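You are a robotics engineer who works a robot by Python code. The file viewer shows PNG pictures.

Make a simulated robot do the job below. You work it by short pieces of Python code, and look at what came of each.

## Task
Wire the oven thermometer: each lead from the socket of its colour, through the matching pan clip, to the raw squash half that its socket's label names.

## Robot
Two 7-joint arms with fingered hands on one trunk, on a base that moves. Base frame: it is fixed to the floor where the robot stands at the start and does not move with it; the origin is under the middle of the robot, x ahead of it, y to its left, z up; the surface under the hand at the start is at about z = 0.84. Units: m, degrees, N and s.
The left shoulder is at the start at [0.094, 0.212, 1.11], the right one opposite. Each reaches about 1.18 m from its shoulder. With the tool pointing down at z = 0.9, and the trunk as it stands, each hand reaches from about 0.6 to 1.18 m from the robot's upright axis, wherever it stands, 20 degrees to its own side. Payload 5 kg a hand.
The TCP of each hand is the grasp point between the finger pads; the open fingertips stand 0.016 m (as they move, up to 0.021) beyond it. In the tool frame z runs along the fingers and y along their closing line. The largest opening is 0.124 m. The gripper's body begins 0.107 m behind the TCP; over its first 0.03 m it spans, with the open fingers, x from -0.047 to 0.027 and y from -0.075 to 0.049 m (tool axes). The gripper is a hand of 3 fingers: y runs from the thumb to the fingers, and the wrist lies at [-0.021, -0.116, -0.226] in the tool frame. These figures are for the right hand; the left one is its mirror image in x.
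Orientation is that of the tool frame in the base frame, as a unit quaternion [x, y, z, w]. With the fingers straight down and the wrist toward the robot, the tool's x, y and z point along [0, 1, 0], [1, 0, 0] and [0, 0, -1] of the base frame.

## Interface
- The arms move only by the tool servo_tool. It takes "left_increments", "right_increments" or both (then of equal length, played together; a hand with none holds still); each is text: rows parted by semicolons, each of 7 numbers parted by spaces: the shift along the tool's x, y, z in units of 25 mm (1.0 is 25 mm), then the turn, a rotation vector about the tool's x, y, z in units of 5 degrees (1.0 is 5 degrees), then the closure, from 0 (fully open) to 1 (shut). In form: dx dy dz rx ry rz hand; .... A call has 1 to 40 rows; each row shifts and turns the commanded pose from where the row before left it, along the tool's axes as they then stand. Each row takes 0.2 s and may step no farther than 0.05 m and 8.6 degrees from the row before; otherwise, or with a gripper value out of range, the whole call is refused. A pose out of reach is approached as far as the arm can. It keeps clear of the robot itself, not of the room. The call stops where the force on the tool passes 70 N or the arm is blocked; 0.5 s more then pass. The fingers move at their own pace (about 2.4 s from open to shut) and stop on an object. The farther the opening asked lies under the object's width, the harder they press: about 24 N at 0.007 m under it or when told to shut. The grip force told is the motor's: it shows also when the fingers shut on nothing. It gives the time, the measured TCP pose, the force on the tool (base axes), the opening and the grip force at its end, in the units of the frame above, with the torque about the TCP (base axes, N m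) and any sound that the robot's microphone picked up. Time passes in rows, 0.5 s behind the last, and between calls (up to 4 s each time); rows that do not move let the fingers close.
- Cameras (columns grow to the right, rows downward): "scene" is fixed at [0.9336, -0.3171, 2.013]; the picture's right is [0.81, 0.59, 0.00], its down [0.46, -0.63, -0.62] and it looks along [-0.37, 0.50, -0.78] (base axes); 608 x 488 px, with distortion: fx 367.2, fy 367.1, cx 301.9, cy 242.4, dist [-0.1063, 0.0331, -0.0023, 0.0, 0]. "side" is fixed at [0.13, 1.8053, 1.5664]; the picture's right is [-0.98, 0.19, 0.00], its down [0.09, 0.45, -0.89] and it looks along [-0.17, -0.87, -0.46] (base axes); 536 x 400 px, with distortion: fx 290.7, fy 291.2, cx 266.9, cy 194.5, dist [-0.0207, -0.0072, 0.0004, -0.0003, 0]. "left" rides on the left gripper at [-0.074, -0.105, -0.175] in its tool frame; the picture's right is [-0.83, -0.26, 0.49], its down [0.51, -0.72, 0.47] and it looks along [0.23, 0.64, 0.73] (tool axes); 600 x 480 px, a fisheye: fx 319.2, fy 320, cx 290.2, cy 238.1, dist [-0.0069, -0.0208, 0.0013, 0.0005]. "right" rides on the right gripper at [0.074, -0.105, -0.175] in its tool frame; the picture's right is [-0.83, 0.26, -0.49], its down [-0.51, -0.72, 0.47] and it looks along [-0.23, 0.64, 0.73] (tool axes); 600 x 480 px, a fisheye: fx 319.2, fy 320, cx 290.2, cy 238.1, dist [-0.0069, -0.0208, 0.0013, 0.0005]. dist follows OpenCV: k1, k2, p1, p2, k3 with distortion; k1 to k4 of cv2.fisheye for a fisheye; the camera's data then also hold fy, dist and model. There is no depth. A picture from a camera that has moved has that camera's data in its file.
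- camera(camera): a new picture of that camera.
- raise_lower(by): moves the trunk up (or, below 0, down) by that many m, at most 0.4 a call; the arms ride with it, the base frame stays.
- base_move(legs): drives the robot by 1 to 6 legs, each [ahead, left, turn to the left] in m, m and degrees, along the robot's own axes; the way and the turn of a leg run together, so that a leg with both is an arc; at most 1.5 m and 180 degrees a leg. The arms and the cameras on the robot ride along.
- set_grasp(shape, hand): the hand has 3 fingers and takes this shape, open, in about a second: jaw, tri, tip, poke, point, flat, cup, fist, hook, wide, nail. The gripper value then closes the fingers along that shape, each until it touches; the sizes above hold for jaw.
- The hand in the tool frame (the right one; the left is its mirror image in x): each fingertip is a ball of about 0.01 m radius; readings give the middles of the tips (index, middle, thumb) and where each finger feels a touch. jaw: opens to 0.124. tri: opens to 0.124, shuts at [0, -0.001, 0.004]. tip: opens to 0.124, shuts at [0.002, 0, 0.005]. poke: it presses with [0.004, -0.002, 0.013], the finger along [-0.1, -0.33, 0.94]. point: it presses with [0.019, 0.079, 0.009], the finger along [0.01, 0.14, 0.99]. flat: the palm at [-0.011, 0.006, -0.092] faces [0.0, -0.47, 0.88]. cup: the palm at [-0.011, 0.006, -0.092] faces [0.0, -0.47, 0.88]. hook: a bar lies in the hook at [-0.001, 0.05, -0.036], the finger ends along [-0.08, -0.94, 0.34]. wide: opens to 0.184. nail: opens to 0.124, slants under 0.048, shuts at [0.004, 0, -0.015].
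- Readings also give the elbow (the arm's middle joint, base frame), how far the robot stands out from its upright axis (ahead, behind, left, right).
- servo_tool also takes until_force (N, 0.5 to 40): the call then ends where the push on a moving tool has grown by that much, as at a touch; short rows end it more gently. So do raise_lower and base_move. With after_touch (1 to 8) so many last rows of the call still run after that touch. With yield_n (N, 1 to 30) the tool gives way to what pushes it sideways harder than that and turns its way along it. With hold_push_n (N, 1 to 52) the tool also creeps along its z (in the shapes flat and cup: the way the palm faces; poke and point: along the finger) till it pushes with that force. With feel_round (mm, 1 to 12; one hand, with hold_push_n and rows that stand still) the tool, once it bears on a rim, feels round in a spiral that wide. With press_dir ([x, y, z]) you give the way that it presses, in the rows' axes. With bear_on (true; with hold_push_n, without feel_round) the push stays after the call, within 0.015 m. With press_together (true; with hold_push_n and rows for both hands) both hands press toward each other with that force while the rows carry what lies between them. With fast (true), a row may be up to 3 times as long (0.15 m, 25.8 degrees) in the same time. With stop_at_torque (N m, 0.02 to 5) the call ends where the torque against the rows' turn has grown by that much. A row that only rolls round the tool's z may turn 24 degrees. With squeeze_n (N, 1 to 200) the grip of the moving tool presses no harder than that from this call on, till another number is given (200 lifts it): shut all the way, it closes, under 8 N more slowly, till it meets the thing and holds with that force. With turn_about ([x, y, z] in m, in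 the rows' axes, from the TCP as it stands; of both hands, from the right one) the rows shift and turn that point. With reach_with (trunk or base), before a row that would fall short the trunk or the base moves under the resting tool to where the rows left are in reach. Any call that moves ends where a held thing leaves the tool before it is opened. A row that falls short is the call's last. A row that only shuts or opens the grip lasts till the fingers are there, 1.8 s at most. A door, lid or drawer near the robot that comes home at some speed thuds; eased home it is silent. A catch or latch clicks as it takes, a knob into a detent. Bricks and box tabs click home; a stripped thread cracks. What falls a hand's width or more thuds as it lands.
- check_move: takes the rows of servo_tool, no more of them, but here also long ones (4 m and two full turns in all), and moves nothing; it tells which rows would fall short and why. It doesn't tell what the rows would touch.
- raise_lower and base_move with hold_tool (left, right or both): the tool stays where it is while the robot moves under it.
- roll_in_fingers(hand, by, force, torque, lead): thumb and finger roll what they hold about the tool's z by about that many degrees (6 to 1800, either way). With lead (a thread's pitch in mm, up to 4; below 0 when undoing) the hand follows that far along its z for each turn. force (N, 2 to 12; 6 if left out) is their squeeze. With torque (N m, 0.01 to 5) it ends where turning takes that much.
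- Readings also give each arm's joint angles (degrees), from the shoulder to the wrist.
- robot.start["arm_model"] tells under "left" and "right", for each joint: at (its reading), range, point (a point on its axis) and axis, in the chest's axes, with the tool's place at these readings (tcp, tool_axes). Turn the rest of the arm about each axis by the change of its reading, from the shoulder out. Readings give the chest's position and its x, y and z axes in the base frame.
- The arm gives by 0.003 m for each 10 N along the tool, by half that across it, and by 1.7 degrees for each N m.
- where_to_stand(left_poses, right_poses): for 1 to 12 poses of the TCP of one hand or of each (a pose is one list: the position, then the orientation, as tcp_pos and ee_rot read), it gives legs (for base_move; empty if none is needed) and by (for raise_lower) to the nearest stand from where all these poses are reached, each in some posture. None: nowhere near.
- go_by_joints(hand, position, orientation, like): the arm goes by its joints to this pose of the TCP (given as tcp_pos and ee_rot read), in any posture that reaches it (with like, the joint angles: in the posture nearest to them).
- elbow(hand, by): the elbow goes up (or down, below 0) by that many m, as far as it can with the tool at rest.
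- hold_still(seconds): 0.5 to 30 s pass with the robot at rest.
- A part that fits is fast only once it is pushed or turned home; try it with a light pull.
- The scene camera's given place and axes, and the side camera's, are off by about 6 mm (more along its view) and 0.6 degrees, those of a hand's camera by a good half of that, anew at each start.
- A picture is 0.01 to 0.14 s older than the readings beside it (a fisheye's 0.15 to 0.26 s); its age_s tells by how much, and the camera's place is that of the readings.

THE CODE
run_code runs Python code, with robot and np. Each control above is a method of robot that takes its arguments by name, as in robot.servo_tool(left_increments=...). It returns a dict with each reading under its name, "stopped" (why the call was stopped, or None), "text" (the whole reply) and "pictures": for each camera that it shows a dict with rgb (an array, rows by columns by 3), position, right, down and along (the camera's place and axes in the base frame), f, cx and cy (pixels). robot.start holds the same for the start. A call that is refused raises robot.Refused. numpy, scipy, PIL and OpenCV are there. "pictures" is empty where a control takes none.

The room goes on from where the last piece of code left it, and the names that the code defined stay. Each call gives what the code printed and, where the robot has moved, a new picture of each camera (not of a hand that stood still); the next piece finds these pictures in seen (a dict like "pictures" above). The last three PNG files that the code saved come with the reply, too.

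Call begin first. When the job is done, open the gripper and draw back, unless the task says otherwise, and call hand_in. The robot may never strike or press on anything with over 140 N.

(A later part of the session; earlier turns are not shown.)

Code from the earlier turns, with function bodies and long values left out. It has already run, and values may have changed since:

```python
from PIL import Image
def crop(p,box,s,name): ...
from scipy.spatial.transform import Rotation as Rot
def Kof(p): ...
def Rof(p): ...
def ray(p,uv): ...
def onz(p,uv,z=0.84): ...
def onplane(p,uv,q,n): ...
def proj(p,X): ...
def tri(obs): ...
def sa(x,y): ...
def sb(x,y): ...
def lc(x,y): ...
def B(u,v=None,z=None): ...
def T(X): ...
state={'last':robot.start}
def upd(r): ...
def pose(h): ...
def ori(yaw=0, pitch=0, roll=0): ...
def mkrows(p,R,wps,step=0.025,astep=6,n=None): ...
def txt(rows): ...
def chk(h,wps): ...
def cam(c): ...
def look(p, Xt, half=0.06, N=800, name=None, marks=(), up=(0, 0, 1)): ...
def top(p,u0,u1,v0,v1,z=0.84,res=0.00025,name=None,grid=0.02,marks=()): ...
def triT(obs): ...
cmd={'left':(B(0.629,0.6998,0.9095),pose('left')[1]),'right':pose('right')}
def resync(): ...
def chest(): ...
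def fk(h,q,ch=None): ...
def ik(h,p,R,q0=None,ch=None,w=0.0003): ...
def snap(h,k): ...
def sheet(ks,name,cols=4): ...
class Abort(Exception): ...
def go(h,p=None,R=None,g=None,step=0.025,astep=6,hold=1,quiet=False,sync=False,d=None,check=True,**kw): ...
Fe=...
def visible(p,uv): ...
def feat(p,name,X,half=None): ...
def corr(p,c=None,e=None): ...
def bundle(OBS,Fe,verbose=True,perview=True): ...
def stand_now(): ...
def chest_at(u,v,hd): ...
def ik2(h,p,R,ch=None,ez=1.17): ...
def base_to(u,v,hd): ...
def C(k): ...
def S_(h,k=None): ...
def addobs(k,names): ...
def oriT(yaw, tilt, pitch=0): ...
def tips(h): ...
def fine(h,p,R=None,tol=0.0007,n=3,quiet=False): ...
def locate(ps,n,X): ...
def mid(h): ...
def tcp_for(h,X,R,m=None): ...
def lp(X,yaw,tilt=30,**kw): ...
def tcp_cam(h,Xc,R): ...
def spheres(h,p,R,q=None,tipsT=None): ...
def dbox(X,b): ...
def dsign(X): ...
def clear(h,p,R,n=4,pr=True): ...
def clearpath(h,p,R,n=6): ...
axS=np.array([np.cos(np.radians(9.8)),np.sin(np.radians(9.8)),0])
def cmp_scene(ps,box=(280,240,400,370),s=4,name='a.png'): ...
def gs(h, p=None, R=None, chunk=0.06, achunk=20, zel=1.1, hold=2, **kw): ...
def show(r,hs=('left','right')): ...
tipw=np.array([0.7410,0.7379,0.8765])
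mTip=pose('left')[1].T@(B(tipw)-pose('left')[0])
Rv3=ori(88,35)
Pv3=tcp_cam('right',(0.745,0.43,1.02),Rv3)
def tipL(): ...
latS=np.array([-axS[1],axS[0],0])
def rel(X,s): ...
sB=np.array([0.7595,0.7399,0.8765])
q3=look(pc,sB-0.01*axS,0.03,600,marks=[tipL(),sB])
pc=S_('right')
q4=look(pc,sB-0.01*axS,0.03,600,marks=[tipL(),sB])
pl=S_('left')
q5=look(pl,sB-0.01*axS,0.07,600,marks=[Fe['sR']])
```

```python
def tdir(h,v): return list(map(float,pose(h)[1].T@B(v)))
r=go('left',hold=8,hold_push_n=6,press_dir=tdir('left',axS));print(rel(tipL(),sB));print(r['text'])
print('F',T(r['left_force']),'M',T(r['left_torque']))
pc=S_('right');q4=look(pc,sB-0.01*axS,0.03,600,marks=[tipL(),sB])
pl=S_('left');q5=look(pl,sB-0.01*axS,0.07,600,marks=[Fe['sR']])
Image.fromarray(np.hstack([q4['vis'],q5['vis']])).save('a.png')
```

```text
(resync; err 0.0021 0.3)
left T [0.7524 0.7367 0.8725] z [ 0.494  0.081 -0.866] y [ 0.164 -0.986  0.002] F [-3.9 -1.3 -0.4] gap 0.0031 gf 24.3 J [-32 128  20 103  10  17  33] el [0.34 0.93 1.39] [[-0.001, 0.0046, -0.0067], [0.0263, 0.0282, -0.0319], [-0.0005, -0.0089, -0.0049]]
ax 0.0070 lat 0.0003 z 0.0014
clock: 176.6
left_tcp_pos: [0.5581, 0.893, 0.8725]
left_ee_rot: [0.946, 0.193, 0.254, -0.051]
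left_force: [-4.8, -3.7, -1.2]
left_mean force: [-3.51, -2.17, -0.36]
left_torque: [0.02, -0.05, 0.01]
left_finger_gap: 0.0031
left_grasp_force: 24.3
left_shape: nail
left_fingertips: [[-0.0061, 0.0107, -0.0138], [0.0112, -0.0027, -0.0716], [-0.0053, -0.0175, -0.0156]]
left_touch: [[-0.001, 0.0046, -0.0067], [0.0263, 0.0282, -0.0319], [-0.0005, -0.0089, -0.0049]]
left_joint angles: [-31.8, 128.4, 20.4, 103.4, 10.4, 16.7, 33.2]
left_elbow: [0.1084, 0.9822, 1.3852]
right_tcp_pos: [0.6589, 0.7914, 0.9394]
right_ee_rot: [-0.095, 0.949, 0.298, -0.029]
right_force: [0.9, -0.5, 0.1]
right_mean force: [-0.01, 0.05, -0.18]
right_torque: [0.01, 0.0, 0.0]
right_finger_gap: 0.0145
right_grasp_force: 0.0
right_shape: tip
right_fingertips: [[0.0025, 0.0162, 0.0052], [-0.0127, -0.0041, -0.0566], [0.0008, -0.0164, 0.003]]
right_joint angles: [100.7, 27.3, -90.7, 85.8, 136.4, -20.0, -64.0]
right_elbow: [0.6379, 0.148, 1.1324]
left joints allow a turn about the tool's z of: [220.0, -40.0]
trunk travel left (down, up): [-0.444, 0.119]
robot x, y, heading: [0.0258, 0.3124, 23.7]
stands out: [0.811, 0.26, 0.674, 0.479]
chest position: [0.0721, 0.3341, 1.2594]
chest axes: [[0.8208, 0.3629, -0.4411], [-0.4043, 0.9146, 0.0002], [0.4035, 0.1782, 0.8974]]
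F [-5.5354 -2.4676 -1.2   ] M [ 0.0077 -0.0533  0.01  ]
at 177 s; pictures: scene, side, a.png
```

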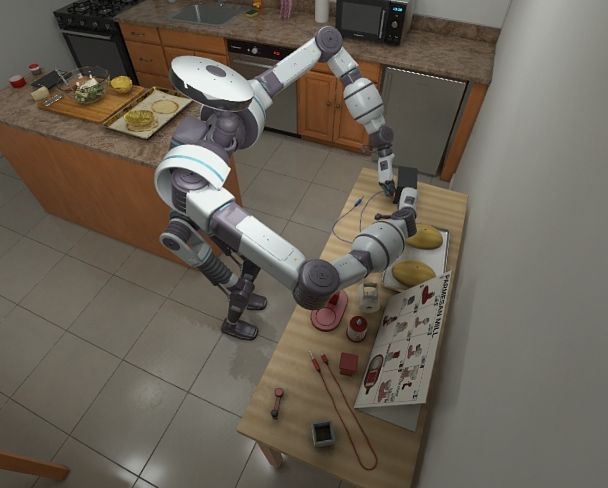

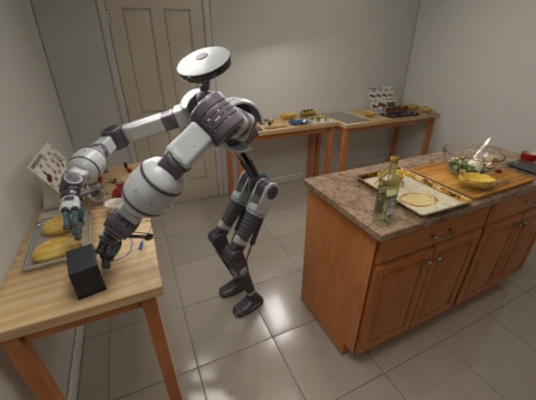

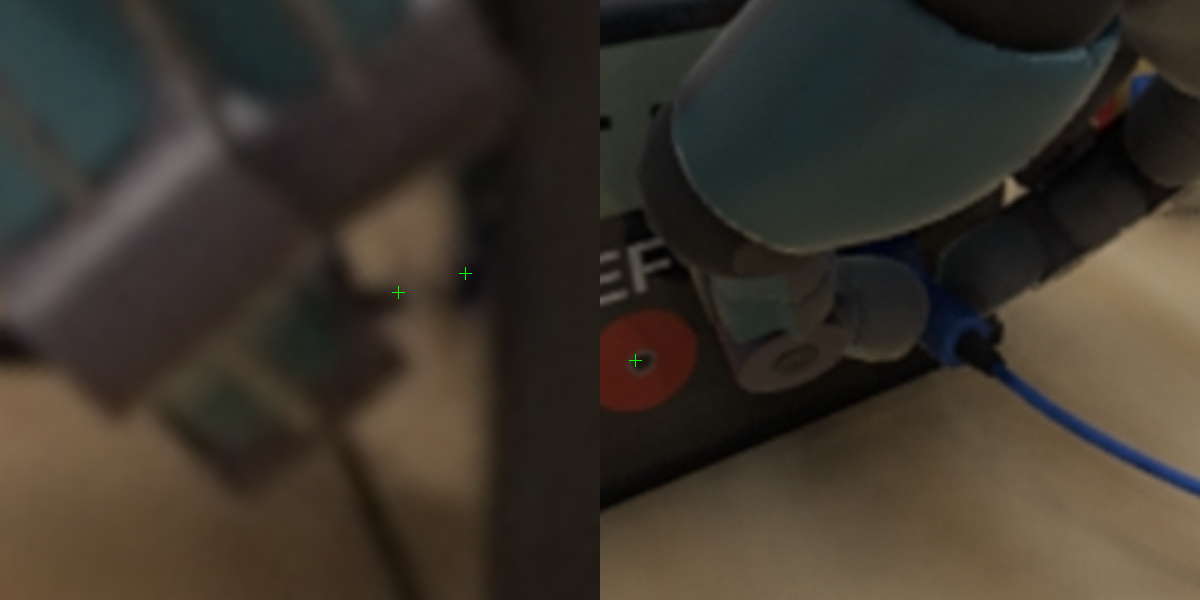

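```python
r=go('left',d=-0.0012*axS,hold=3)
r=go('left',g=0.76,hold=8,squeeze_n=200)
pl=S_('left');q5=look(pl,sB-0.015*axS,0.04,600,marks=[sB])
r=go('left',d=-0.015*axS+[0,0,0.02],step=0.004,hold=3)
pl=S_('left');q6=look(pl,sB-0.015*axS,0.04,600,marks=[sB])
pc=S_('right');q4=look(pc,sB-0.015*axS,0.04,600,marks=[sB])
Image.fromarray(np.hstack([q5['vis'],q6['vis'],q4['vis']])).save('a.png')
```

```text
left T [0.7524 0.737  0.8725] z [ 0.494  0.081 -0.866] y [ 0.164 -0.986  0.002] F [-4. -3. -1.] gap 0.0031 gf 24.4 J [-32 128  20 103  10  17  33] el [0.34 0.93 1.39] [[-0.0011, 0.004, -0.0066], [0.0262, 0.0295, -0.0318], [-0.0013, -0.0089, -0.005]]
left T [0.7523 0.7371 0.8725] z [ 0.496  0.083 -0.865] y [ 0.166 -0.986  0.001] F [-0.7 -0.1  0. ] gap 0.0299 gf 0.1 J [-32 128  20 104  10  16  33] el [0.34 0.93 1.39] [None, [0.0253, 0.0368, -0.0306], None]
left T [0.7393 0.7344 0.8923] z [ 0.492  0.084 -0.867] y [ 0.168 -0.986  0.   ] F [-0.1  0.1  0.1] gap 0.0299 gf 0.1 J [-27 128  17 106  10  16  34] el [0.32 0.93 1.4 ]
at 183 s; pictures: scene, left, side, a.png
```

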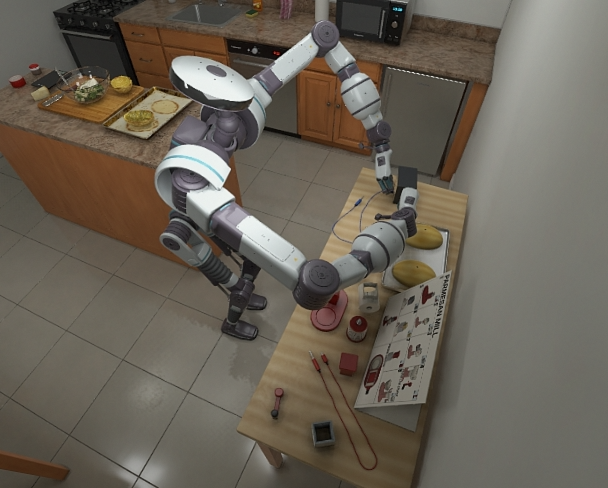

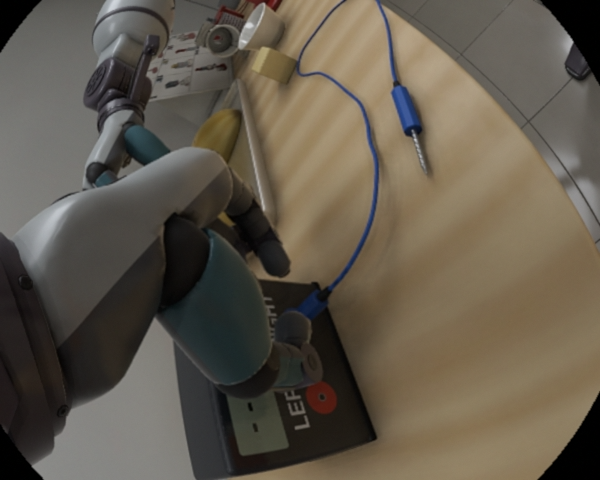

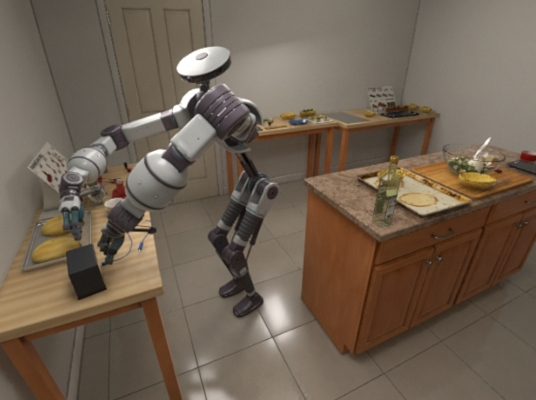

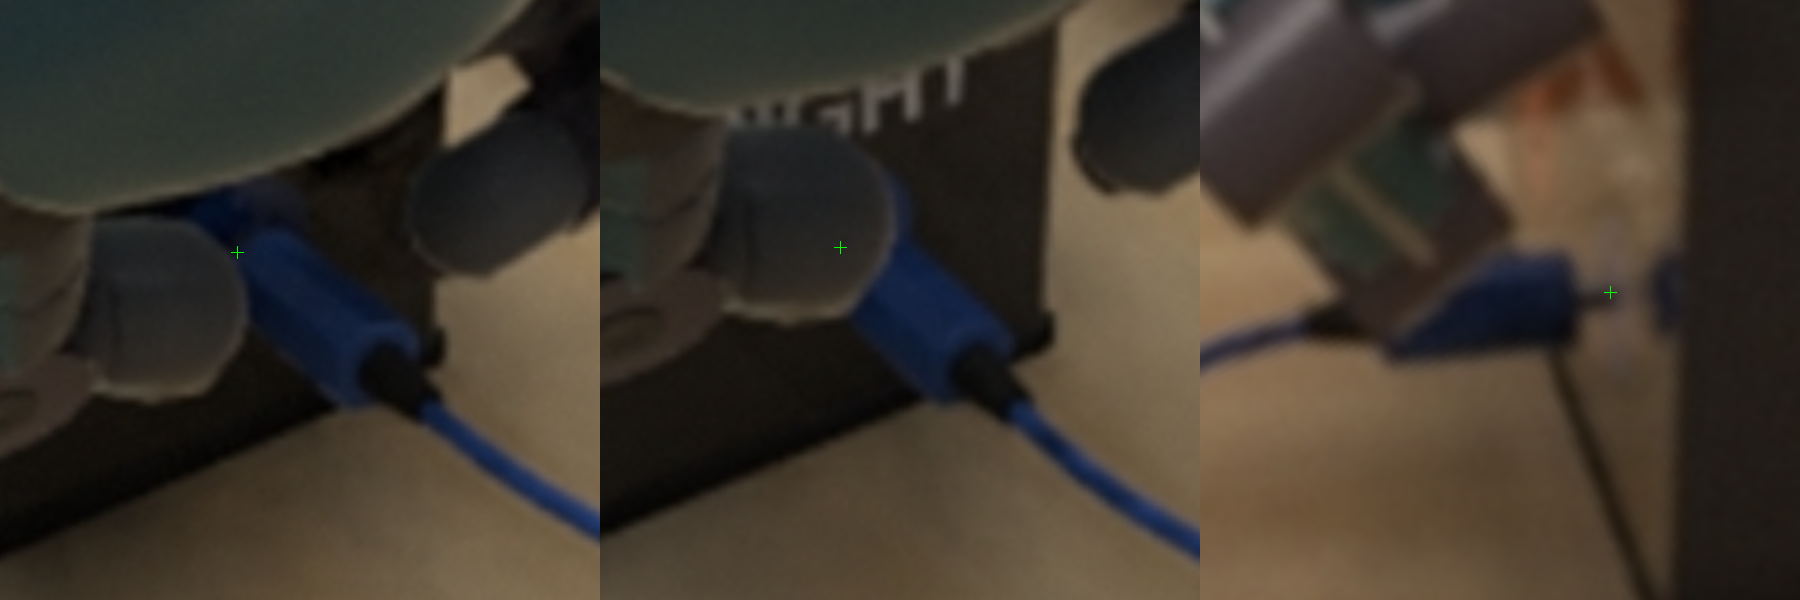

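```python
go('left',d=-0.035*axS+[0,0,0.05],step=0.01)
r=upd(robot.set_grasp(shape='tip',hand='left'))
r=go('left',g=0.78,hold=10);print(r['left_fingertips'])
Rp=oriT(-80.2,35)
go('left',(0.705,0.77,0.93),Rp,hold=3)
pl=S_('left');pc=S_('right')
Xc=sB-0.019*axS
q6=look(pl,Xc,0.035,700,marks=[sB,Xc,Xc-0.013*axS,Xc-0.023*axS]);q4=look(pc,Xc,0.035,700,marks=[sB,Xc,Xc-0.013*axS,Xc-0.023*axS])
Image.fromarray(np.hstack([q6['vis'],q4['vis']])).save('a.png')
```

```text
left T [0.7053 0.7294 0.9416] z [ 0.494  0.083 -0.866] y [ 0.166 -0.986  0.   ] F [-0.2 -0.4  0.1] gap 0.0299 gf 0.1 J [-16 128  10 113   9  16  37] el [0.28 0.93 1.45] 
left T [0.7053 0.7294 0.9415] z [ 0.494  0.084 -0.866] y [ 0.168 -0.986  0.001] F [-0.  -0.2 -0. ] gap 0.0282 gf 0.2 J [-16 128  10 113   9  16  37] el [0.28 0.93 1.45] 
[[-0.0025, 0.0241, 0.0046], [0.0131, -0.0049, -0.0561], [0.0004, -0.0239, 0.0037]]
left T [0.706  0.7715 0.9285] z [ 0.563  0.103 -0.82 ] y [ 0.174 -0.985 -0.003] F [-0.   0.4  0. ] gap 0.0282 gf 0.0 J [-16 121  10 111   7  16  32] el [0.25 0.95 1.41]
at 192 s; pictures: scene, left, side, a.png
```

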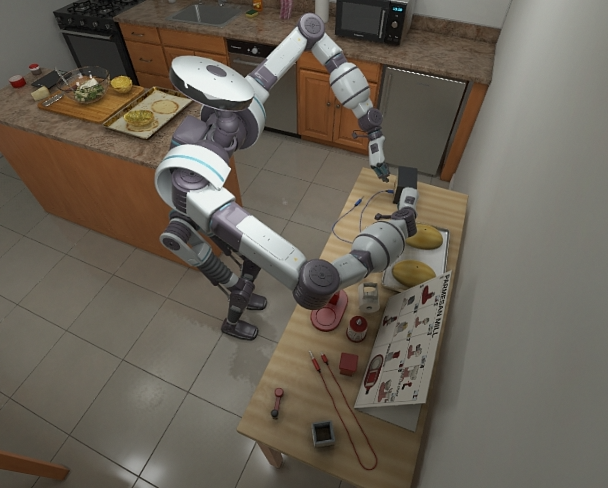

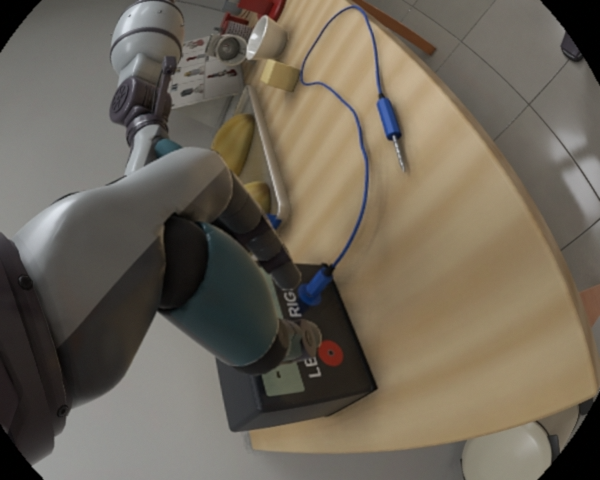

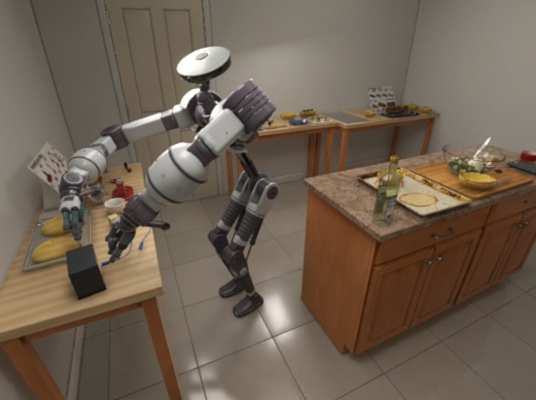

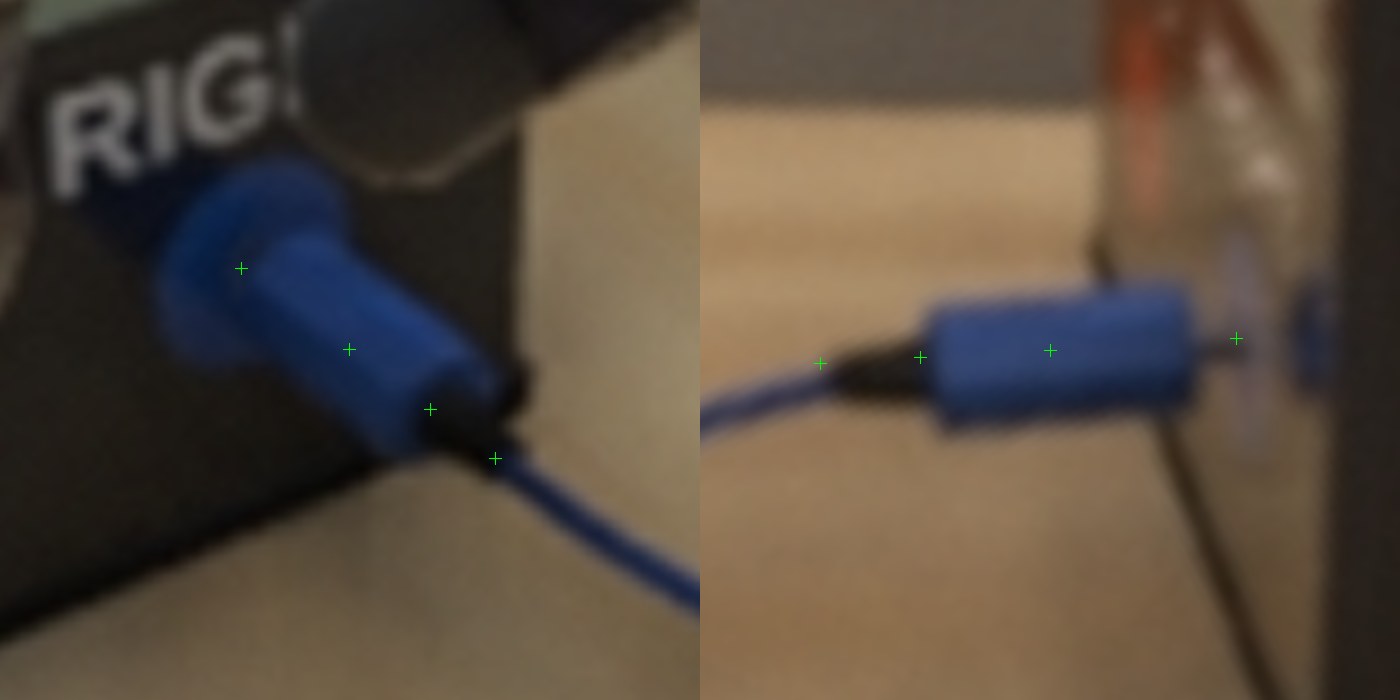

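```python
Xg=sB-0.023*axS+[0,0,-0.0008]
m=np.array([-0.001,-0.0003,0.0042])
go('left',tcp_for('left',Xg+[0,0,0.035],Rp,m),Rp)
go('left',tcp_for('left',Xg,Rp,m),Rp,step=0.006,hold=3);fine('left',tcp_for('left',Xg,Rp,m),Rp)
r=go('left',g=1.0,hold=8,squeeze_n=200);print(tips('left'),r['left_fingertips'])
pl=S_('left');pc=S_('right')
q6=look(pl,Xc,0.035,700,marks=[sB]);q4=look(pc,Xc,0.035,700,marks=[sB])
Image.fromarray(np.hstack([q6['vis'],q4['vis']])).save('a.png')
```

```text
left T [0.7384 0.7375 0.9132] z [ 0.563  0.103 -0.82 ] y [ 0.174 -0.985 -0.003] F [-0.5  0.6  0.1] gap 0.0282 gf 0.0 J [-24 124  18 110   9  13  32] el [0.29 0.94 1.4 ] 
left T [0.7402 0.7377 0.8796] z [ 0.563  0.103 -0.82 ] y [ 0.174 -0.985 -0.003] F [0.2 0.1 0.1] gap 0.0282 gf 0.0 J [-31 123  21 108   8  12  29] el [0.3  0.95 1.37] 
left T [0.7344 0.7357 0.8791] z [ 0.565  0.099 -0.819] y [ 0.168 -0.986 -0.003] F [-0.3  0.2 -0.3] gap 0.0282 gf 0.2 J [-30 123  21 109   8  11  29] el [0.29 0.95 1.37] 
left T [0.7341 0.7352 0.8775] z [ 0.565  0.099 -0.819] y [ 0.17  -0.985 -0.002] F [0.4 1.2 0.3] gap 0.01 gf 24.3 J [-30 123  21 109   8  11  29] el [0.3  0.95 1.37] [[-0.0012, 0.0056, 0.0029], None, [-0.0007, -0.0068, 0.0028]]
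[[0.7366 0.724  0.8712]
 [0.7046 0.7327 0.9421]
 [0.7329 0.7499 0.8748]] [[-0.0031, 0.0115, 0.0055], [0.0129, -0.0027, -0.0698], [-0.0004, -0.0147, 0.003]]
at 200 s; pictures: scene, left, side, a.png
```

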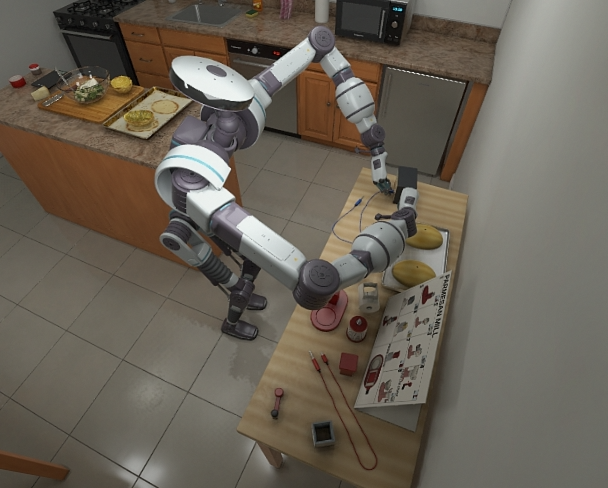

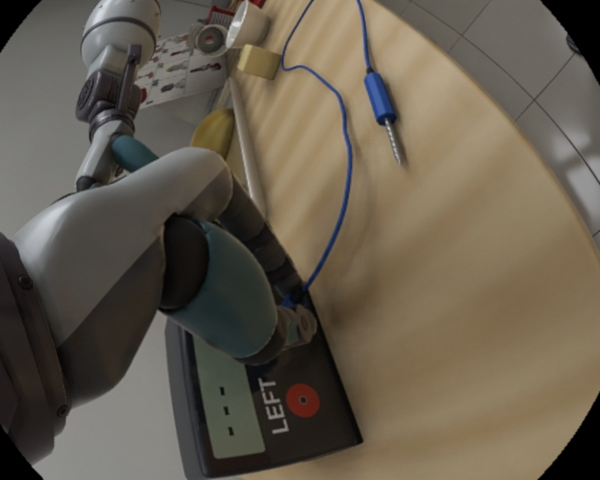

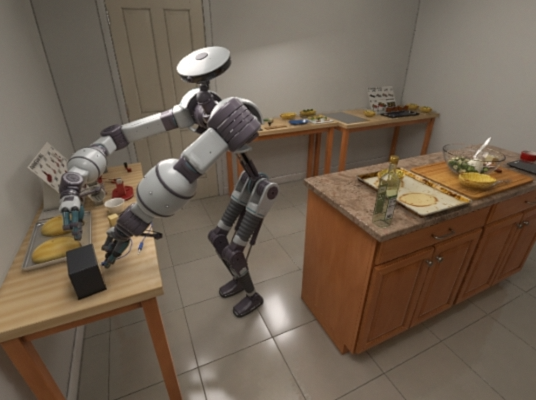

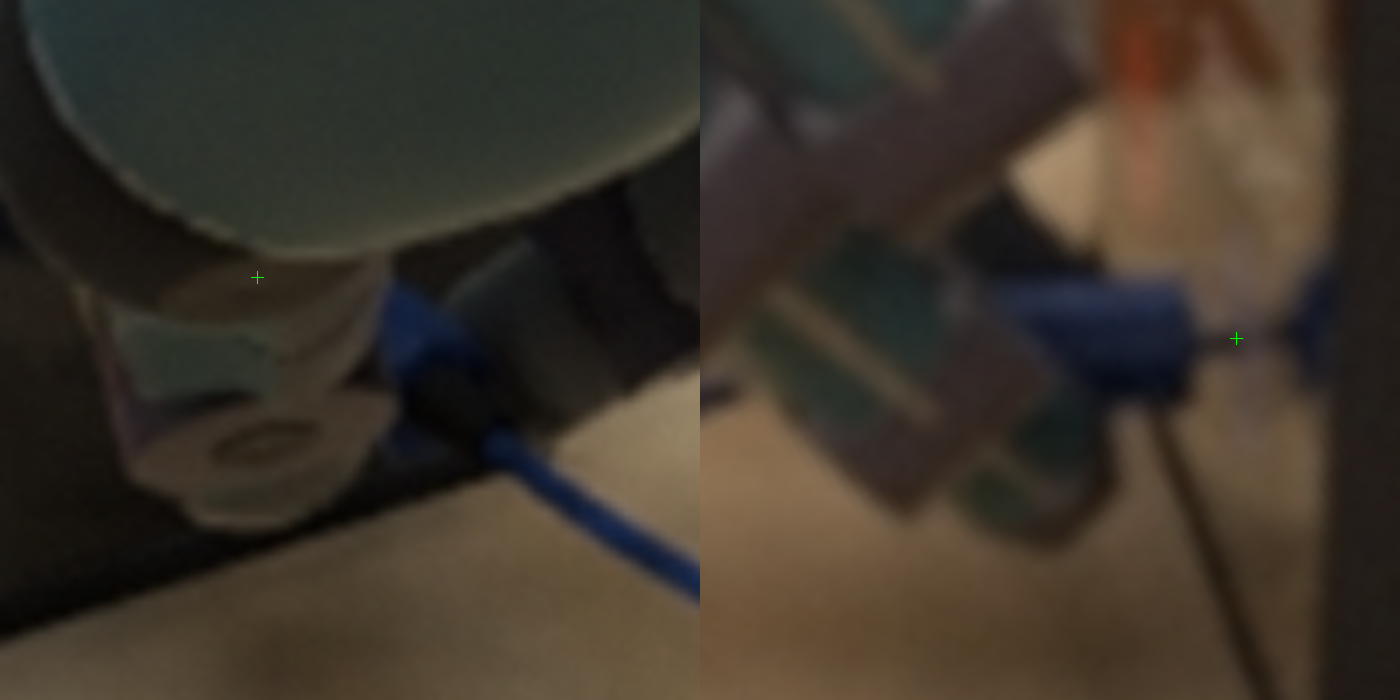

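```python
def mf(h,r=None):
    r=r or state['last'];return T(r.get(h+'_mean force',r[h+'_force']))
def extra(r): return {k:v for k,v in r.items() if k not in robot.start and k!='pictures' and 'mean force' not in k and 'allow a turn' not in k and '_touch' not in k}
p00=T(pose('left')[0])
for i in range(12):
    r=go('left',d=0.001*axS,hold=3,quiet=True);F=mf('left')
    print(i,rel(T(pose('left')[0]),p00),'F ax %.1f lat %.1f z %.1f'%(F@axS,F@latS,F[2]),r['left_finger_gap'],extra(r))
    if -F@axS>12: break
pl=S_('left');pc=S_('right')
q6=look(pl,sB,0.08,700,marks=[sB,Fe['sR']]);q4=look(pc,Xc,0.035,700,marks=[sB])
Image.fromarray(np.hstack([q6['vis'],q4['vis']])).save('a.png')
```

```text
0 ax 0.0001 lat -0.0002 z -0.0002 F ax 0.3 lat 3.3 z 0.1 0.01 {}
1 ax 0.0005 lat -0.0001 z -0.0003 F ax -2.2 lat 2.4 z 0.3 0.01 {}
2 ax 0.0009 lat -0.0009 z -0.0001 F ax -4.2 lat 2.2 z 0.3 0.0102 {}
3 ax 0.0014 lat -0.0010 z -0.0001 F ax -5.9 lat 2.1 z 0.6 0.0102 {}
4 ax 0.0017 lat -0.0008 z 0.0013 F ax -6.8 lat 2.7 z 0.8 0.0102 {}
5 ax 0.0027 lat -0.0003 z -0.0002 F ax -7.2 lat 2.0 z 0.4 0.0102 {}
6 ax 0.0028 lat -0.0015 z -0.0002 F ax -7.7 lat 1.6 z 0.5 0.0102 {}
7 ax 0.0041 lat -0.0011 z -0.0003 F ax -6.9 lat 0.3 z 0.4 0.0103 {}
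8 ax 0.0045 lat -0.0011 z 0.0000 F ax -7.5 lat 0.9 z 0.1 0.0105 {}
9 ax 0.0069 lat -0.0020 z 0.0010 F ax -7.8 lat -0.4 z -0.0 0.0105 {}
10 ax 0.0070 lat -0.0020 z 0.0010 F ax -7.3 lat -0.2 z -0.0 0.0105 {}
11 ax 0.0070 lat -0.0019 z 0.0004 F ax -8.4 lat -1.2 z -0.1 0.0106 {}
at 211 s; pictures: scene, left, side, a.png
```

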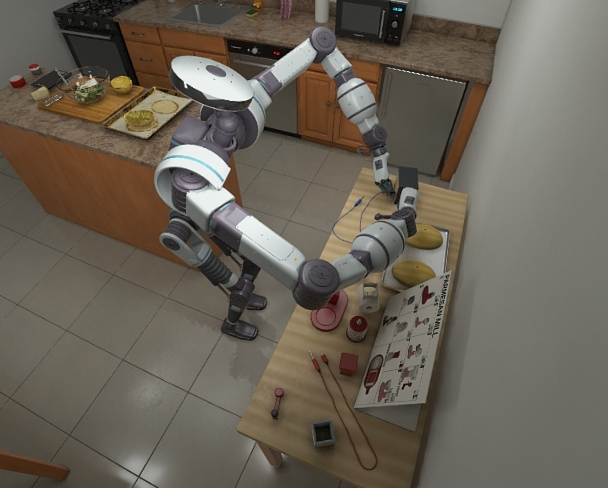

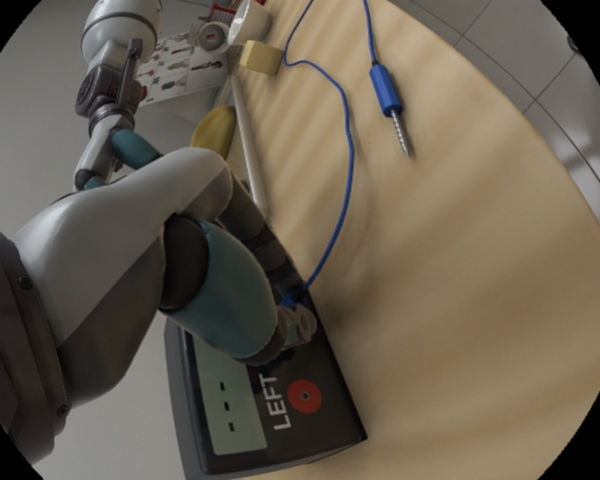

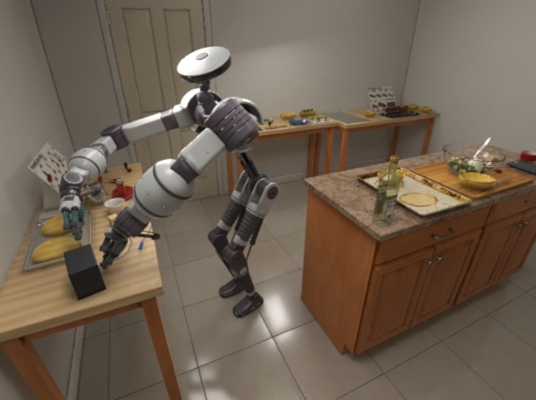

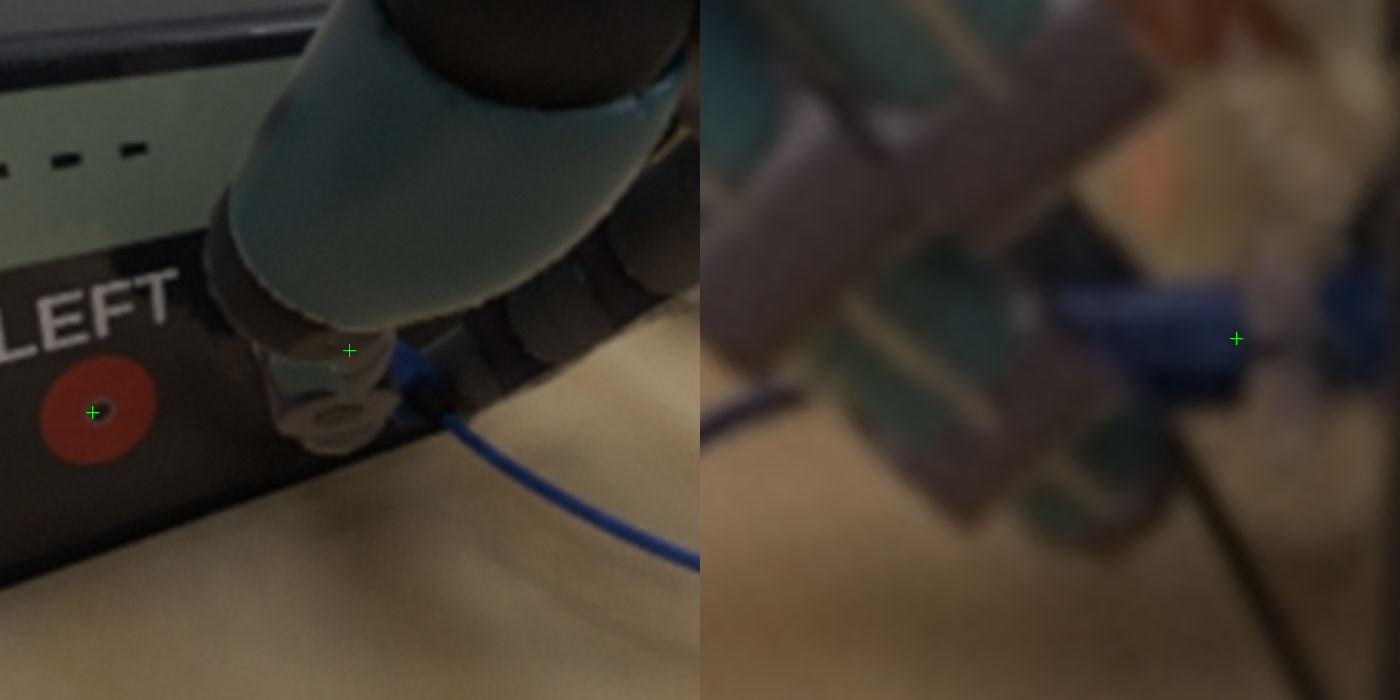

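```python
r=go('left',d=-0.003*axS,hold=3)
Rb=ori(95,15);Pb=np.array([0.808,0.755,0.985])
print(clearpath('right',(0.83,0.63,1.0),ori(92,25)));clear('right',Pb,Rb)
gs('right',(0.83,0.63,1.0),ori(92,25),g=0.95)
gs('right',Pb,Rb,hold=3)
pc=S_('right');q4=look(pc,Xc,0.05,700,'a.png',marks=[sB])
```

```text
left T [0.7409 0.7345 0.8782] z [ 0.565  0.097 -0.82 ] y [ 0.168 -0.986 -0.001] F [-3.3 -1.9  0.2] gap 0.0105 gf 23.5 J [-31 123  22 108   9  12  29] el [0.3  0.95 1.37] [[-0.0017, 0.0073, 0.0022], None, [-0.0005, -0.0068, 0.0031]]
right [0.83 0.63 1.  ] J [110  23 -92  83 125 -31 -46] ik 0.000 [('therm', 0.075, 'hand0'), ('sqL', 0.083, 'hand1'), ('clips', 0.091, 'hand1'), ('other', 0.103, 'hand0')]
[0.033, 0.042, 0.052, 0.062, 0.07, 0.075]
right [0.808 0.755 0.985] J [114   5 -98  67 122 -37 -40] ik 0.000 [('therm', 0.019, 'hand1'), ('other', 0.076, 'hand1'), ('table', 0.125, 'hand1'), ('clips', 0.131, 'hand4')]
right T [0.8314 0.6298 1.0023] z [-0.012  0.419 -0.908] y [-0.031  0.907  0.42 ] F [ 0.3  0.2 -0.2] gap 0.0055 gf 0.1 J [ 115   23 -100   83  135  -27  -52] el [0.68 0.03 1.24] 
right T [0.8099 0.7549 0.9859] z [-0.021  0.25  -0.968] y [-0.084  0.964  0.251] F [ 0.8  0.3 -0.3] gap 0.0055 gf 0.1 J [ 120    4 -106   67  134  -33  -45] el [0.67 0.19 1.27]
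at 217 s; pictures: scene, right, side, a.png
```

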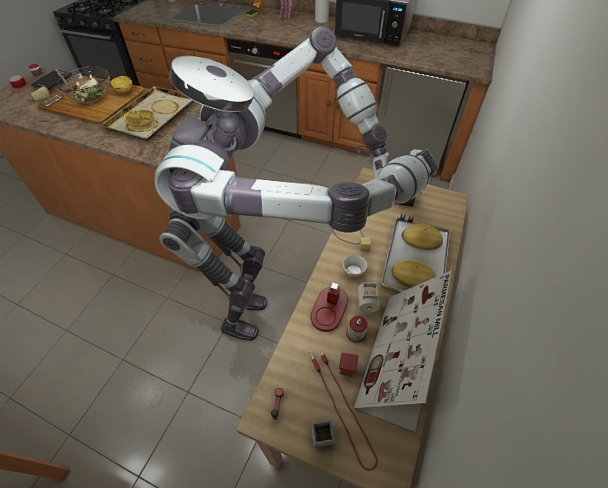

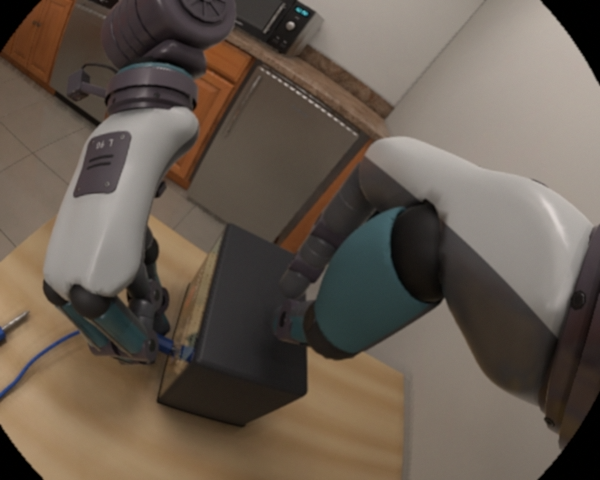

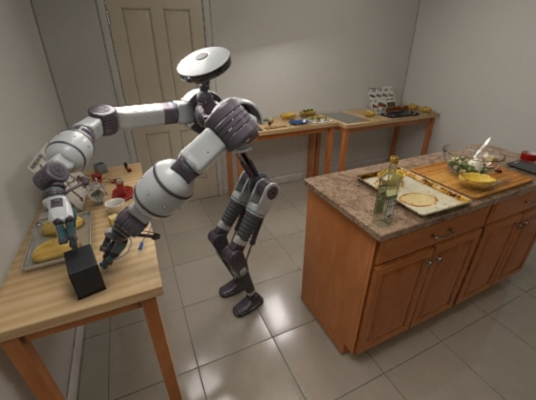

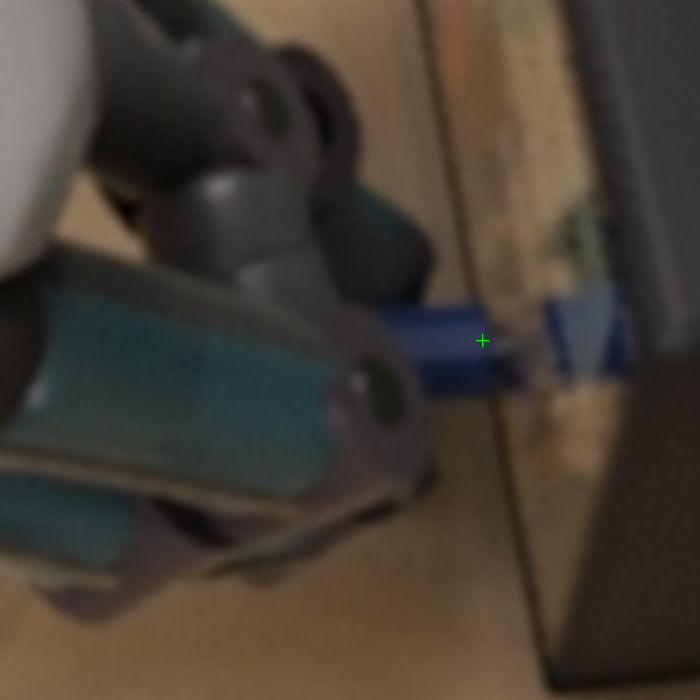

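```python
r=go('right',d=(0,0,-0.035),g=1.0,step=0.002,until_force=4)
r=go('right',hold=10,hold_push_n=16,press_dir=tdir('right',(0,0,-1)),bear_on=True)
p00=T(pose('left')[0])
for i in range(14):
    r=go('left',d=0.001*axS,hold=3,quiet=True);F=mf('left')
    print(i,rel(T(pose('left')[0]),p00),'F ax %.1f lat %.1f z %.1f'%(F@axS,F@latS,F[2]),r['left_finger_gap'],'R',mf('right').round(1),extra(r))
    if -F@axS>15 or any('sound' in k or 'heard' in k for k in r): break
pl=S_('left');pc=S_('right')
q6=look(pl,sB,0.08,700,marks=[sB,Fe['sR']]);q4=look(pc,Xc,0.05,700,marks=[sB])
Image.fromarray(np.hstack([q6['vis'],q4['vis']])).save('a.png')
```

```text
(resync; err 0.0184 0.5)
right T [0.8093 0.7552 0.9684] z [-0.021  0.25  -0.968] y [-0.084  0.964  0.251] F [ 1. -0.  1.] gap 0.0 gf 24.0 J [ 118    4 -106   66  133  -32  -46] el [0.68 0.19 1.25] 
  stopped: stopped in row 12 (right hand): the force on the tool changed by as much as was asked; the commanded pose now lies on the row's line, as far along as the tool got {} t 219.6
   (resync; err 0.0013 0.1)
right T [0.8103 0.7543 0.9683] z [-0.021  0.25  -0.968] y [-0.082  0.964  0.251] F [-1.  -3.8 14.3] gap 0.0 gf 24.3 J [ 118    4 -105   66  133  -32  -46] el [0.67 0.19 1.25] 
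  stopped: None {'right_still pressing with': 16} t 221.9
0 ax 0.0004 lat -0.0002 z -0.0001 F ax -1.1 lat 0.6 z -0.0 0.011 R [-0.6 -3.8 14.5] {'right_still pressing with': 16}
1 ax 0.0005 lat -0.0002 z 0.0001 F ax -2.3 lat 0.5 z -0.2 0.011 R [-0.7 -3.6 15.3] {'right_still pressing with': 16}
2 ax 0.0010 lat -0.0010 z -0.0007 F ax -4.2 lat 0.5 z 0.4 0.011 R [-0.6 -3.4 16. ] {'right_still pressing with': 16}
3 ax 0.0012 lat -0.0011 z -0.0006 F ax -7.0 lat 0.1 z -0.3 0.0108 R [-0.3 -3.2 15.5] {'right_still pressing with': 16}
4 ax 0.0022 lat -0.0004 z 0.0006 F ax -8.8 lat -0.3 z 0.1 0.0109 R [-0.4 -3.4 14.9] {'right_still pressing with': 16}
5 ax 0.0025 lat -0.0003 z 0.0004 F ax -9.9 lat -0.2 z 0.3 0.0109 R [ 0.3 -3.2 15. ] {'right_still pressing with': 16}
6 ax 0.0047 lat -0.0004 z -0.0006 F ax -8.7 lat 0.3 z -0.1 0.0109 R [-0.1 -3.8 15.4] {'right_still pressing with': 16}
7 ax 0.0043 lat 0.0006 z 0.0005 F ax -9.6 lat 0.3 z -0.1 0.0109 R [ 0.3 -3.  15.6] {'right_still pressing with': 16, 'heard': 'snap'}
at 229 s; pictures: scene, right, left, side, a.png
```

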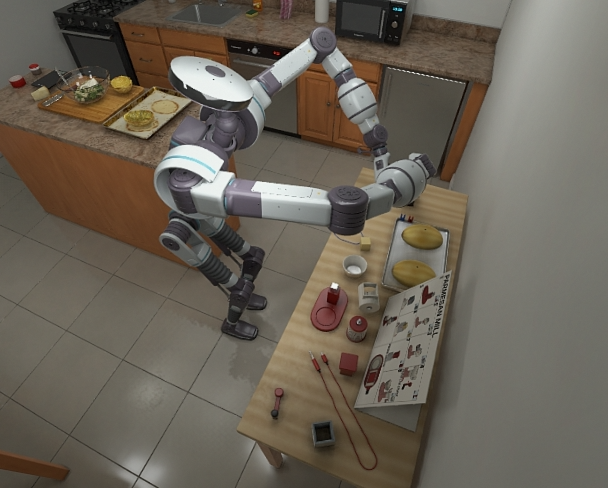

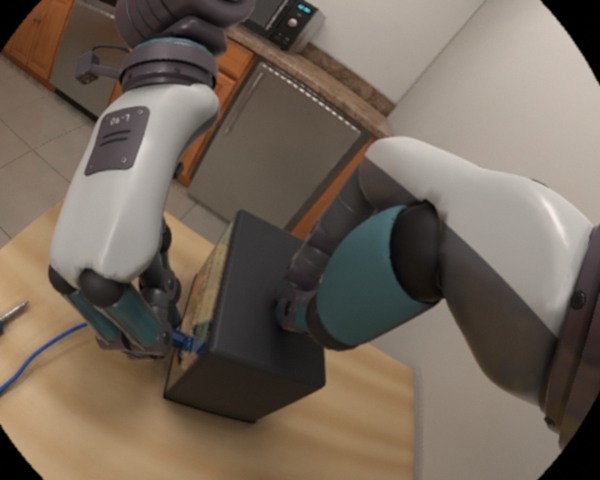

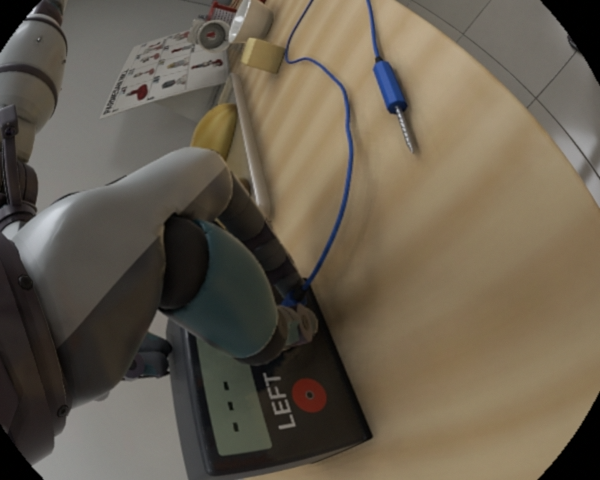

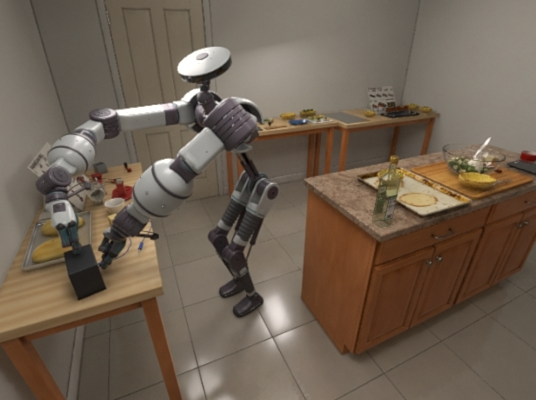

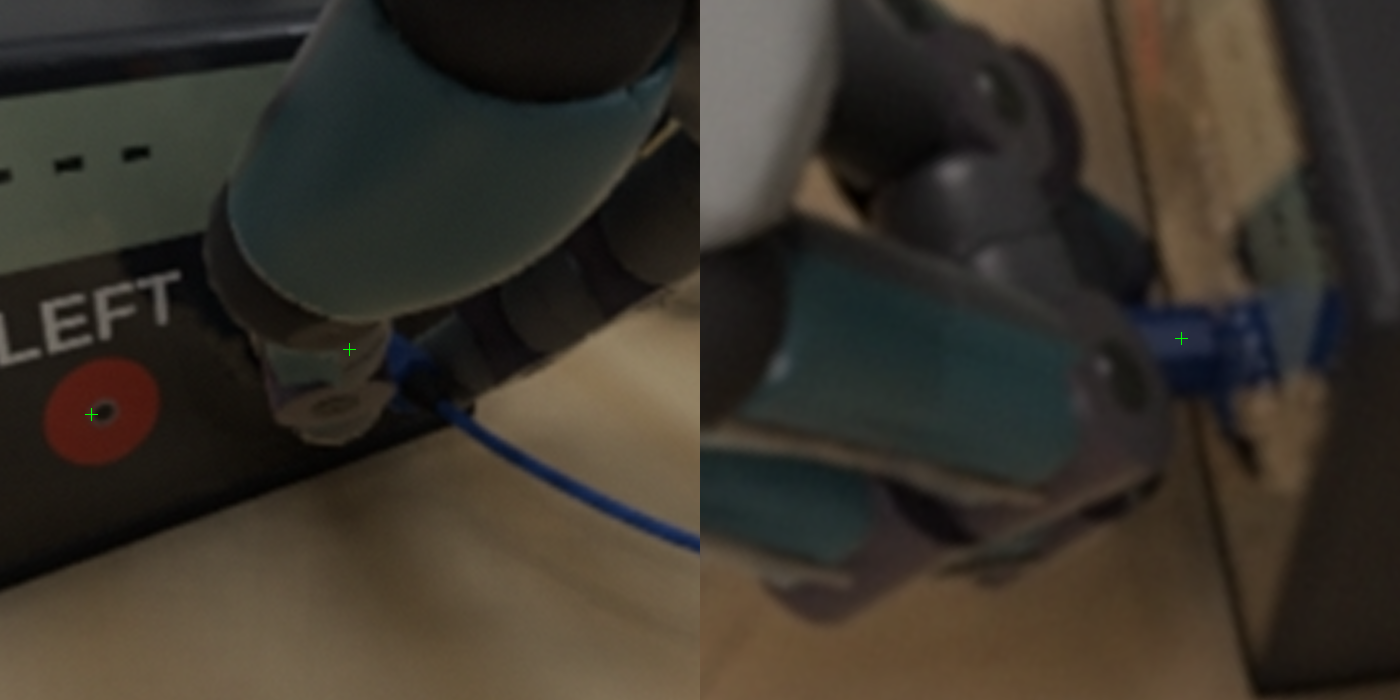

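```python
def steps(h,dv,n,stop,p00,axis,lat=None):
    lat=np.cross([0,0,1],axis) if lat is None else lat
    for i in range(n):
        r=go(h,d=dv,hold=3,quiet=True);F=mf(h);d=T(pose(h)[0])-p00
        print(i,'ax %.4f lat %.4f n %.4f'%(d@axis,d@lat,d@np.cross(axis,lat)),'F ax %.1f lat %.1f n %.1f'%(F@axis,F@lat,F@np.cross(axis,lat)),r[h+'_finger_gap'],extra(r))
        if stop(F@axis,r): break
    return r
steps('left',0.001*axS,4,lambda f,r:f<-14,p00,axS)
pc=S_('right');q4=look(pc,sB,0.03,600,marks=[sB])
steps('left',-0.001*axS,12,lambda f,r:f>2,p00,axS)
r=go('left',d=0.001*axS,hold=2)
r=go('left',g=0.78,hold=6)
go('left',d=-0.02*axS+[0,0,0.04],step=0.008)
go('left',(0.70,0.84,0.95),oriT(-50,25),hold=3)
pc=S_('right');q5=look(pc,sB,0.03,600,marks=[sB]);pl=S_('left');q6=look(pl,sB+[0,0.02,0.01],0.07,600)
Image.fromarray(np.hstack([q4['vis'],q5['vis'],q6['vis']])).save('a.png')
```

```text
0 ax 0.0048 lat 0.0008 n 0.0006 F ax -9.9 lat -0.5 n -0.0 0.0109 {'right_still pressing with': 16}
1 ax 0.0068 lat 0.0006 n 0.0002 F ax -10.4 lat -0.5 n 0.1 0.0109 {'right_still pressing with': 16}
2 ax 0.0070 lat 0.0007 n 0.0003 F ax -12.8 lat -0.8 n 0.0 0.0109 {'right_still pressing with': 16}
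3 ax 0.0072 lat 0.0006 n 0.0002 F ax -14.9 lat -0.9 n 0.1 0.0109 {'right_still pressing with': 16}
0 ax 0.0071 lat 0.0006 n 0.0002 F ax -13.3 lat -0.2 n -0.4 0.0109 {'right_still pressing with': 16}
1 ax 0.0070 lat 0.0005 n 0.0002 F ax -10.9 lat -0.3 n -0.1 0.0109 {'right_still pressing with': 16}
2 ax 0.0068 lat 0.0008 n 0.0001 F ax -8.0 lat -1.3 n 0.0 0.0108 {'right_still pressing with': 16}
3 ax 0.0065 lat 0.0010 n 0.0000 F ax -6.1 lat -2.1 n 0.6 0.0108 {'right_still pressing with': 16}
4 ax 0.0064 lat 0.0010 n -0.0001 F ax -5.7 lat -2.7 n 0.2 0.0108 {'right_still pressing with': 16}
5 ax 0.0053 lat 0.0010 n -0.0002 F ax -3.9 lat -2.3 n -0.0 0.0108 {'right_still pressing with': 16}
6 ax 0.0050 lat 0.0011 n -0.0004 F ax -1.0 lat -1.6 n -0.1 0.0108 {'right_still pressing with': 16}
7 ax 0.0047 lat 0.0008 n -0.0006 F ax 2.0 lat -1.5 n 0.0 0.0108 {'right_still pressing with': 16}
8 ax 0.0046 lat 0.0010 n -0.0004 F ax 3.2 lat -1.6 n 0.1 0.0107 {'right_still pressing with': 16}
left T [0.7455 0.736  0.8785] z [ 0.565  0.101 -0.819] y [ 0.169 -0.986 -0.005] F [ 0.9 -0.6  0.4] gap 0.0108 gf 23.6 J [-32 124  22 107   9  12  29] el [0.31 0.95 1.37] [[-0.0023, 0.0055, 0.003], None, [0.0008, -0.0069, 0.0032]]
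  stopped: None {'right_still pressing with': 16} t 242.4
left T [0.7457 0.7365 0.8773] z [ 0.565  0.098 -0.819] y [ 0.166 -0.986 -0.004] F [ 0.1 -0.3 -0.4] gap 0.0252 gf 0.1 J [-32 124  22 107   9  12  29] el [0.31 0.95 1.37] 
  stopped: None {'right_still pressing with': 16} t 245.6
left T [0.7256 0.7321 0.9181] z [ 0.565  0.098 -0.819] y [ 0.166 -0.986 -0.004] F [-0.9  0.2 -0.5] gap 0.0251 gf 0.0 J [-23 124  16 112   8  12  31] el [0.28 0.95 1.41] 
  stopped: None {'right_still pressing with': 16} t 247.5
left T [0.7005 0.8414 0.949 ] z [ 0.316  0.277 -0.907] y [ 0.647 -0.762 -0.008] F [ 0.   0.7 -0.1] gap 0.0251 gf 0.1 J [ -9 129  -1 112  22   5  48] el [0.26 0.92 1.47] 
  stopped: None {'right_still pressing with': 16} t 249.3
at 249 s; pictures: scene, left, side, a.png
```

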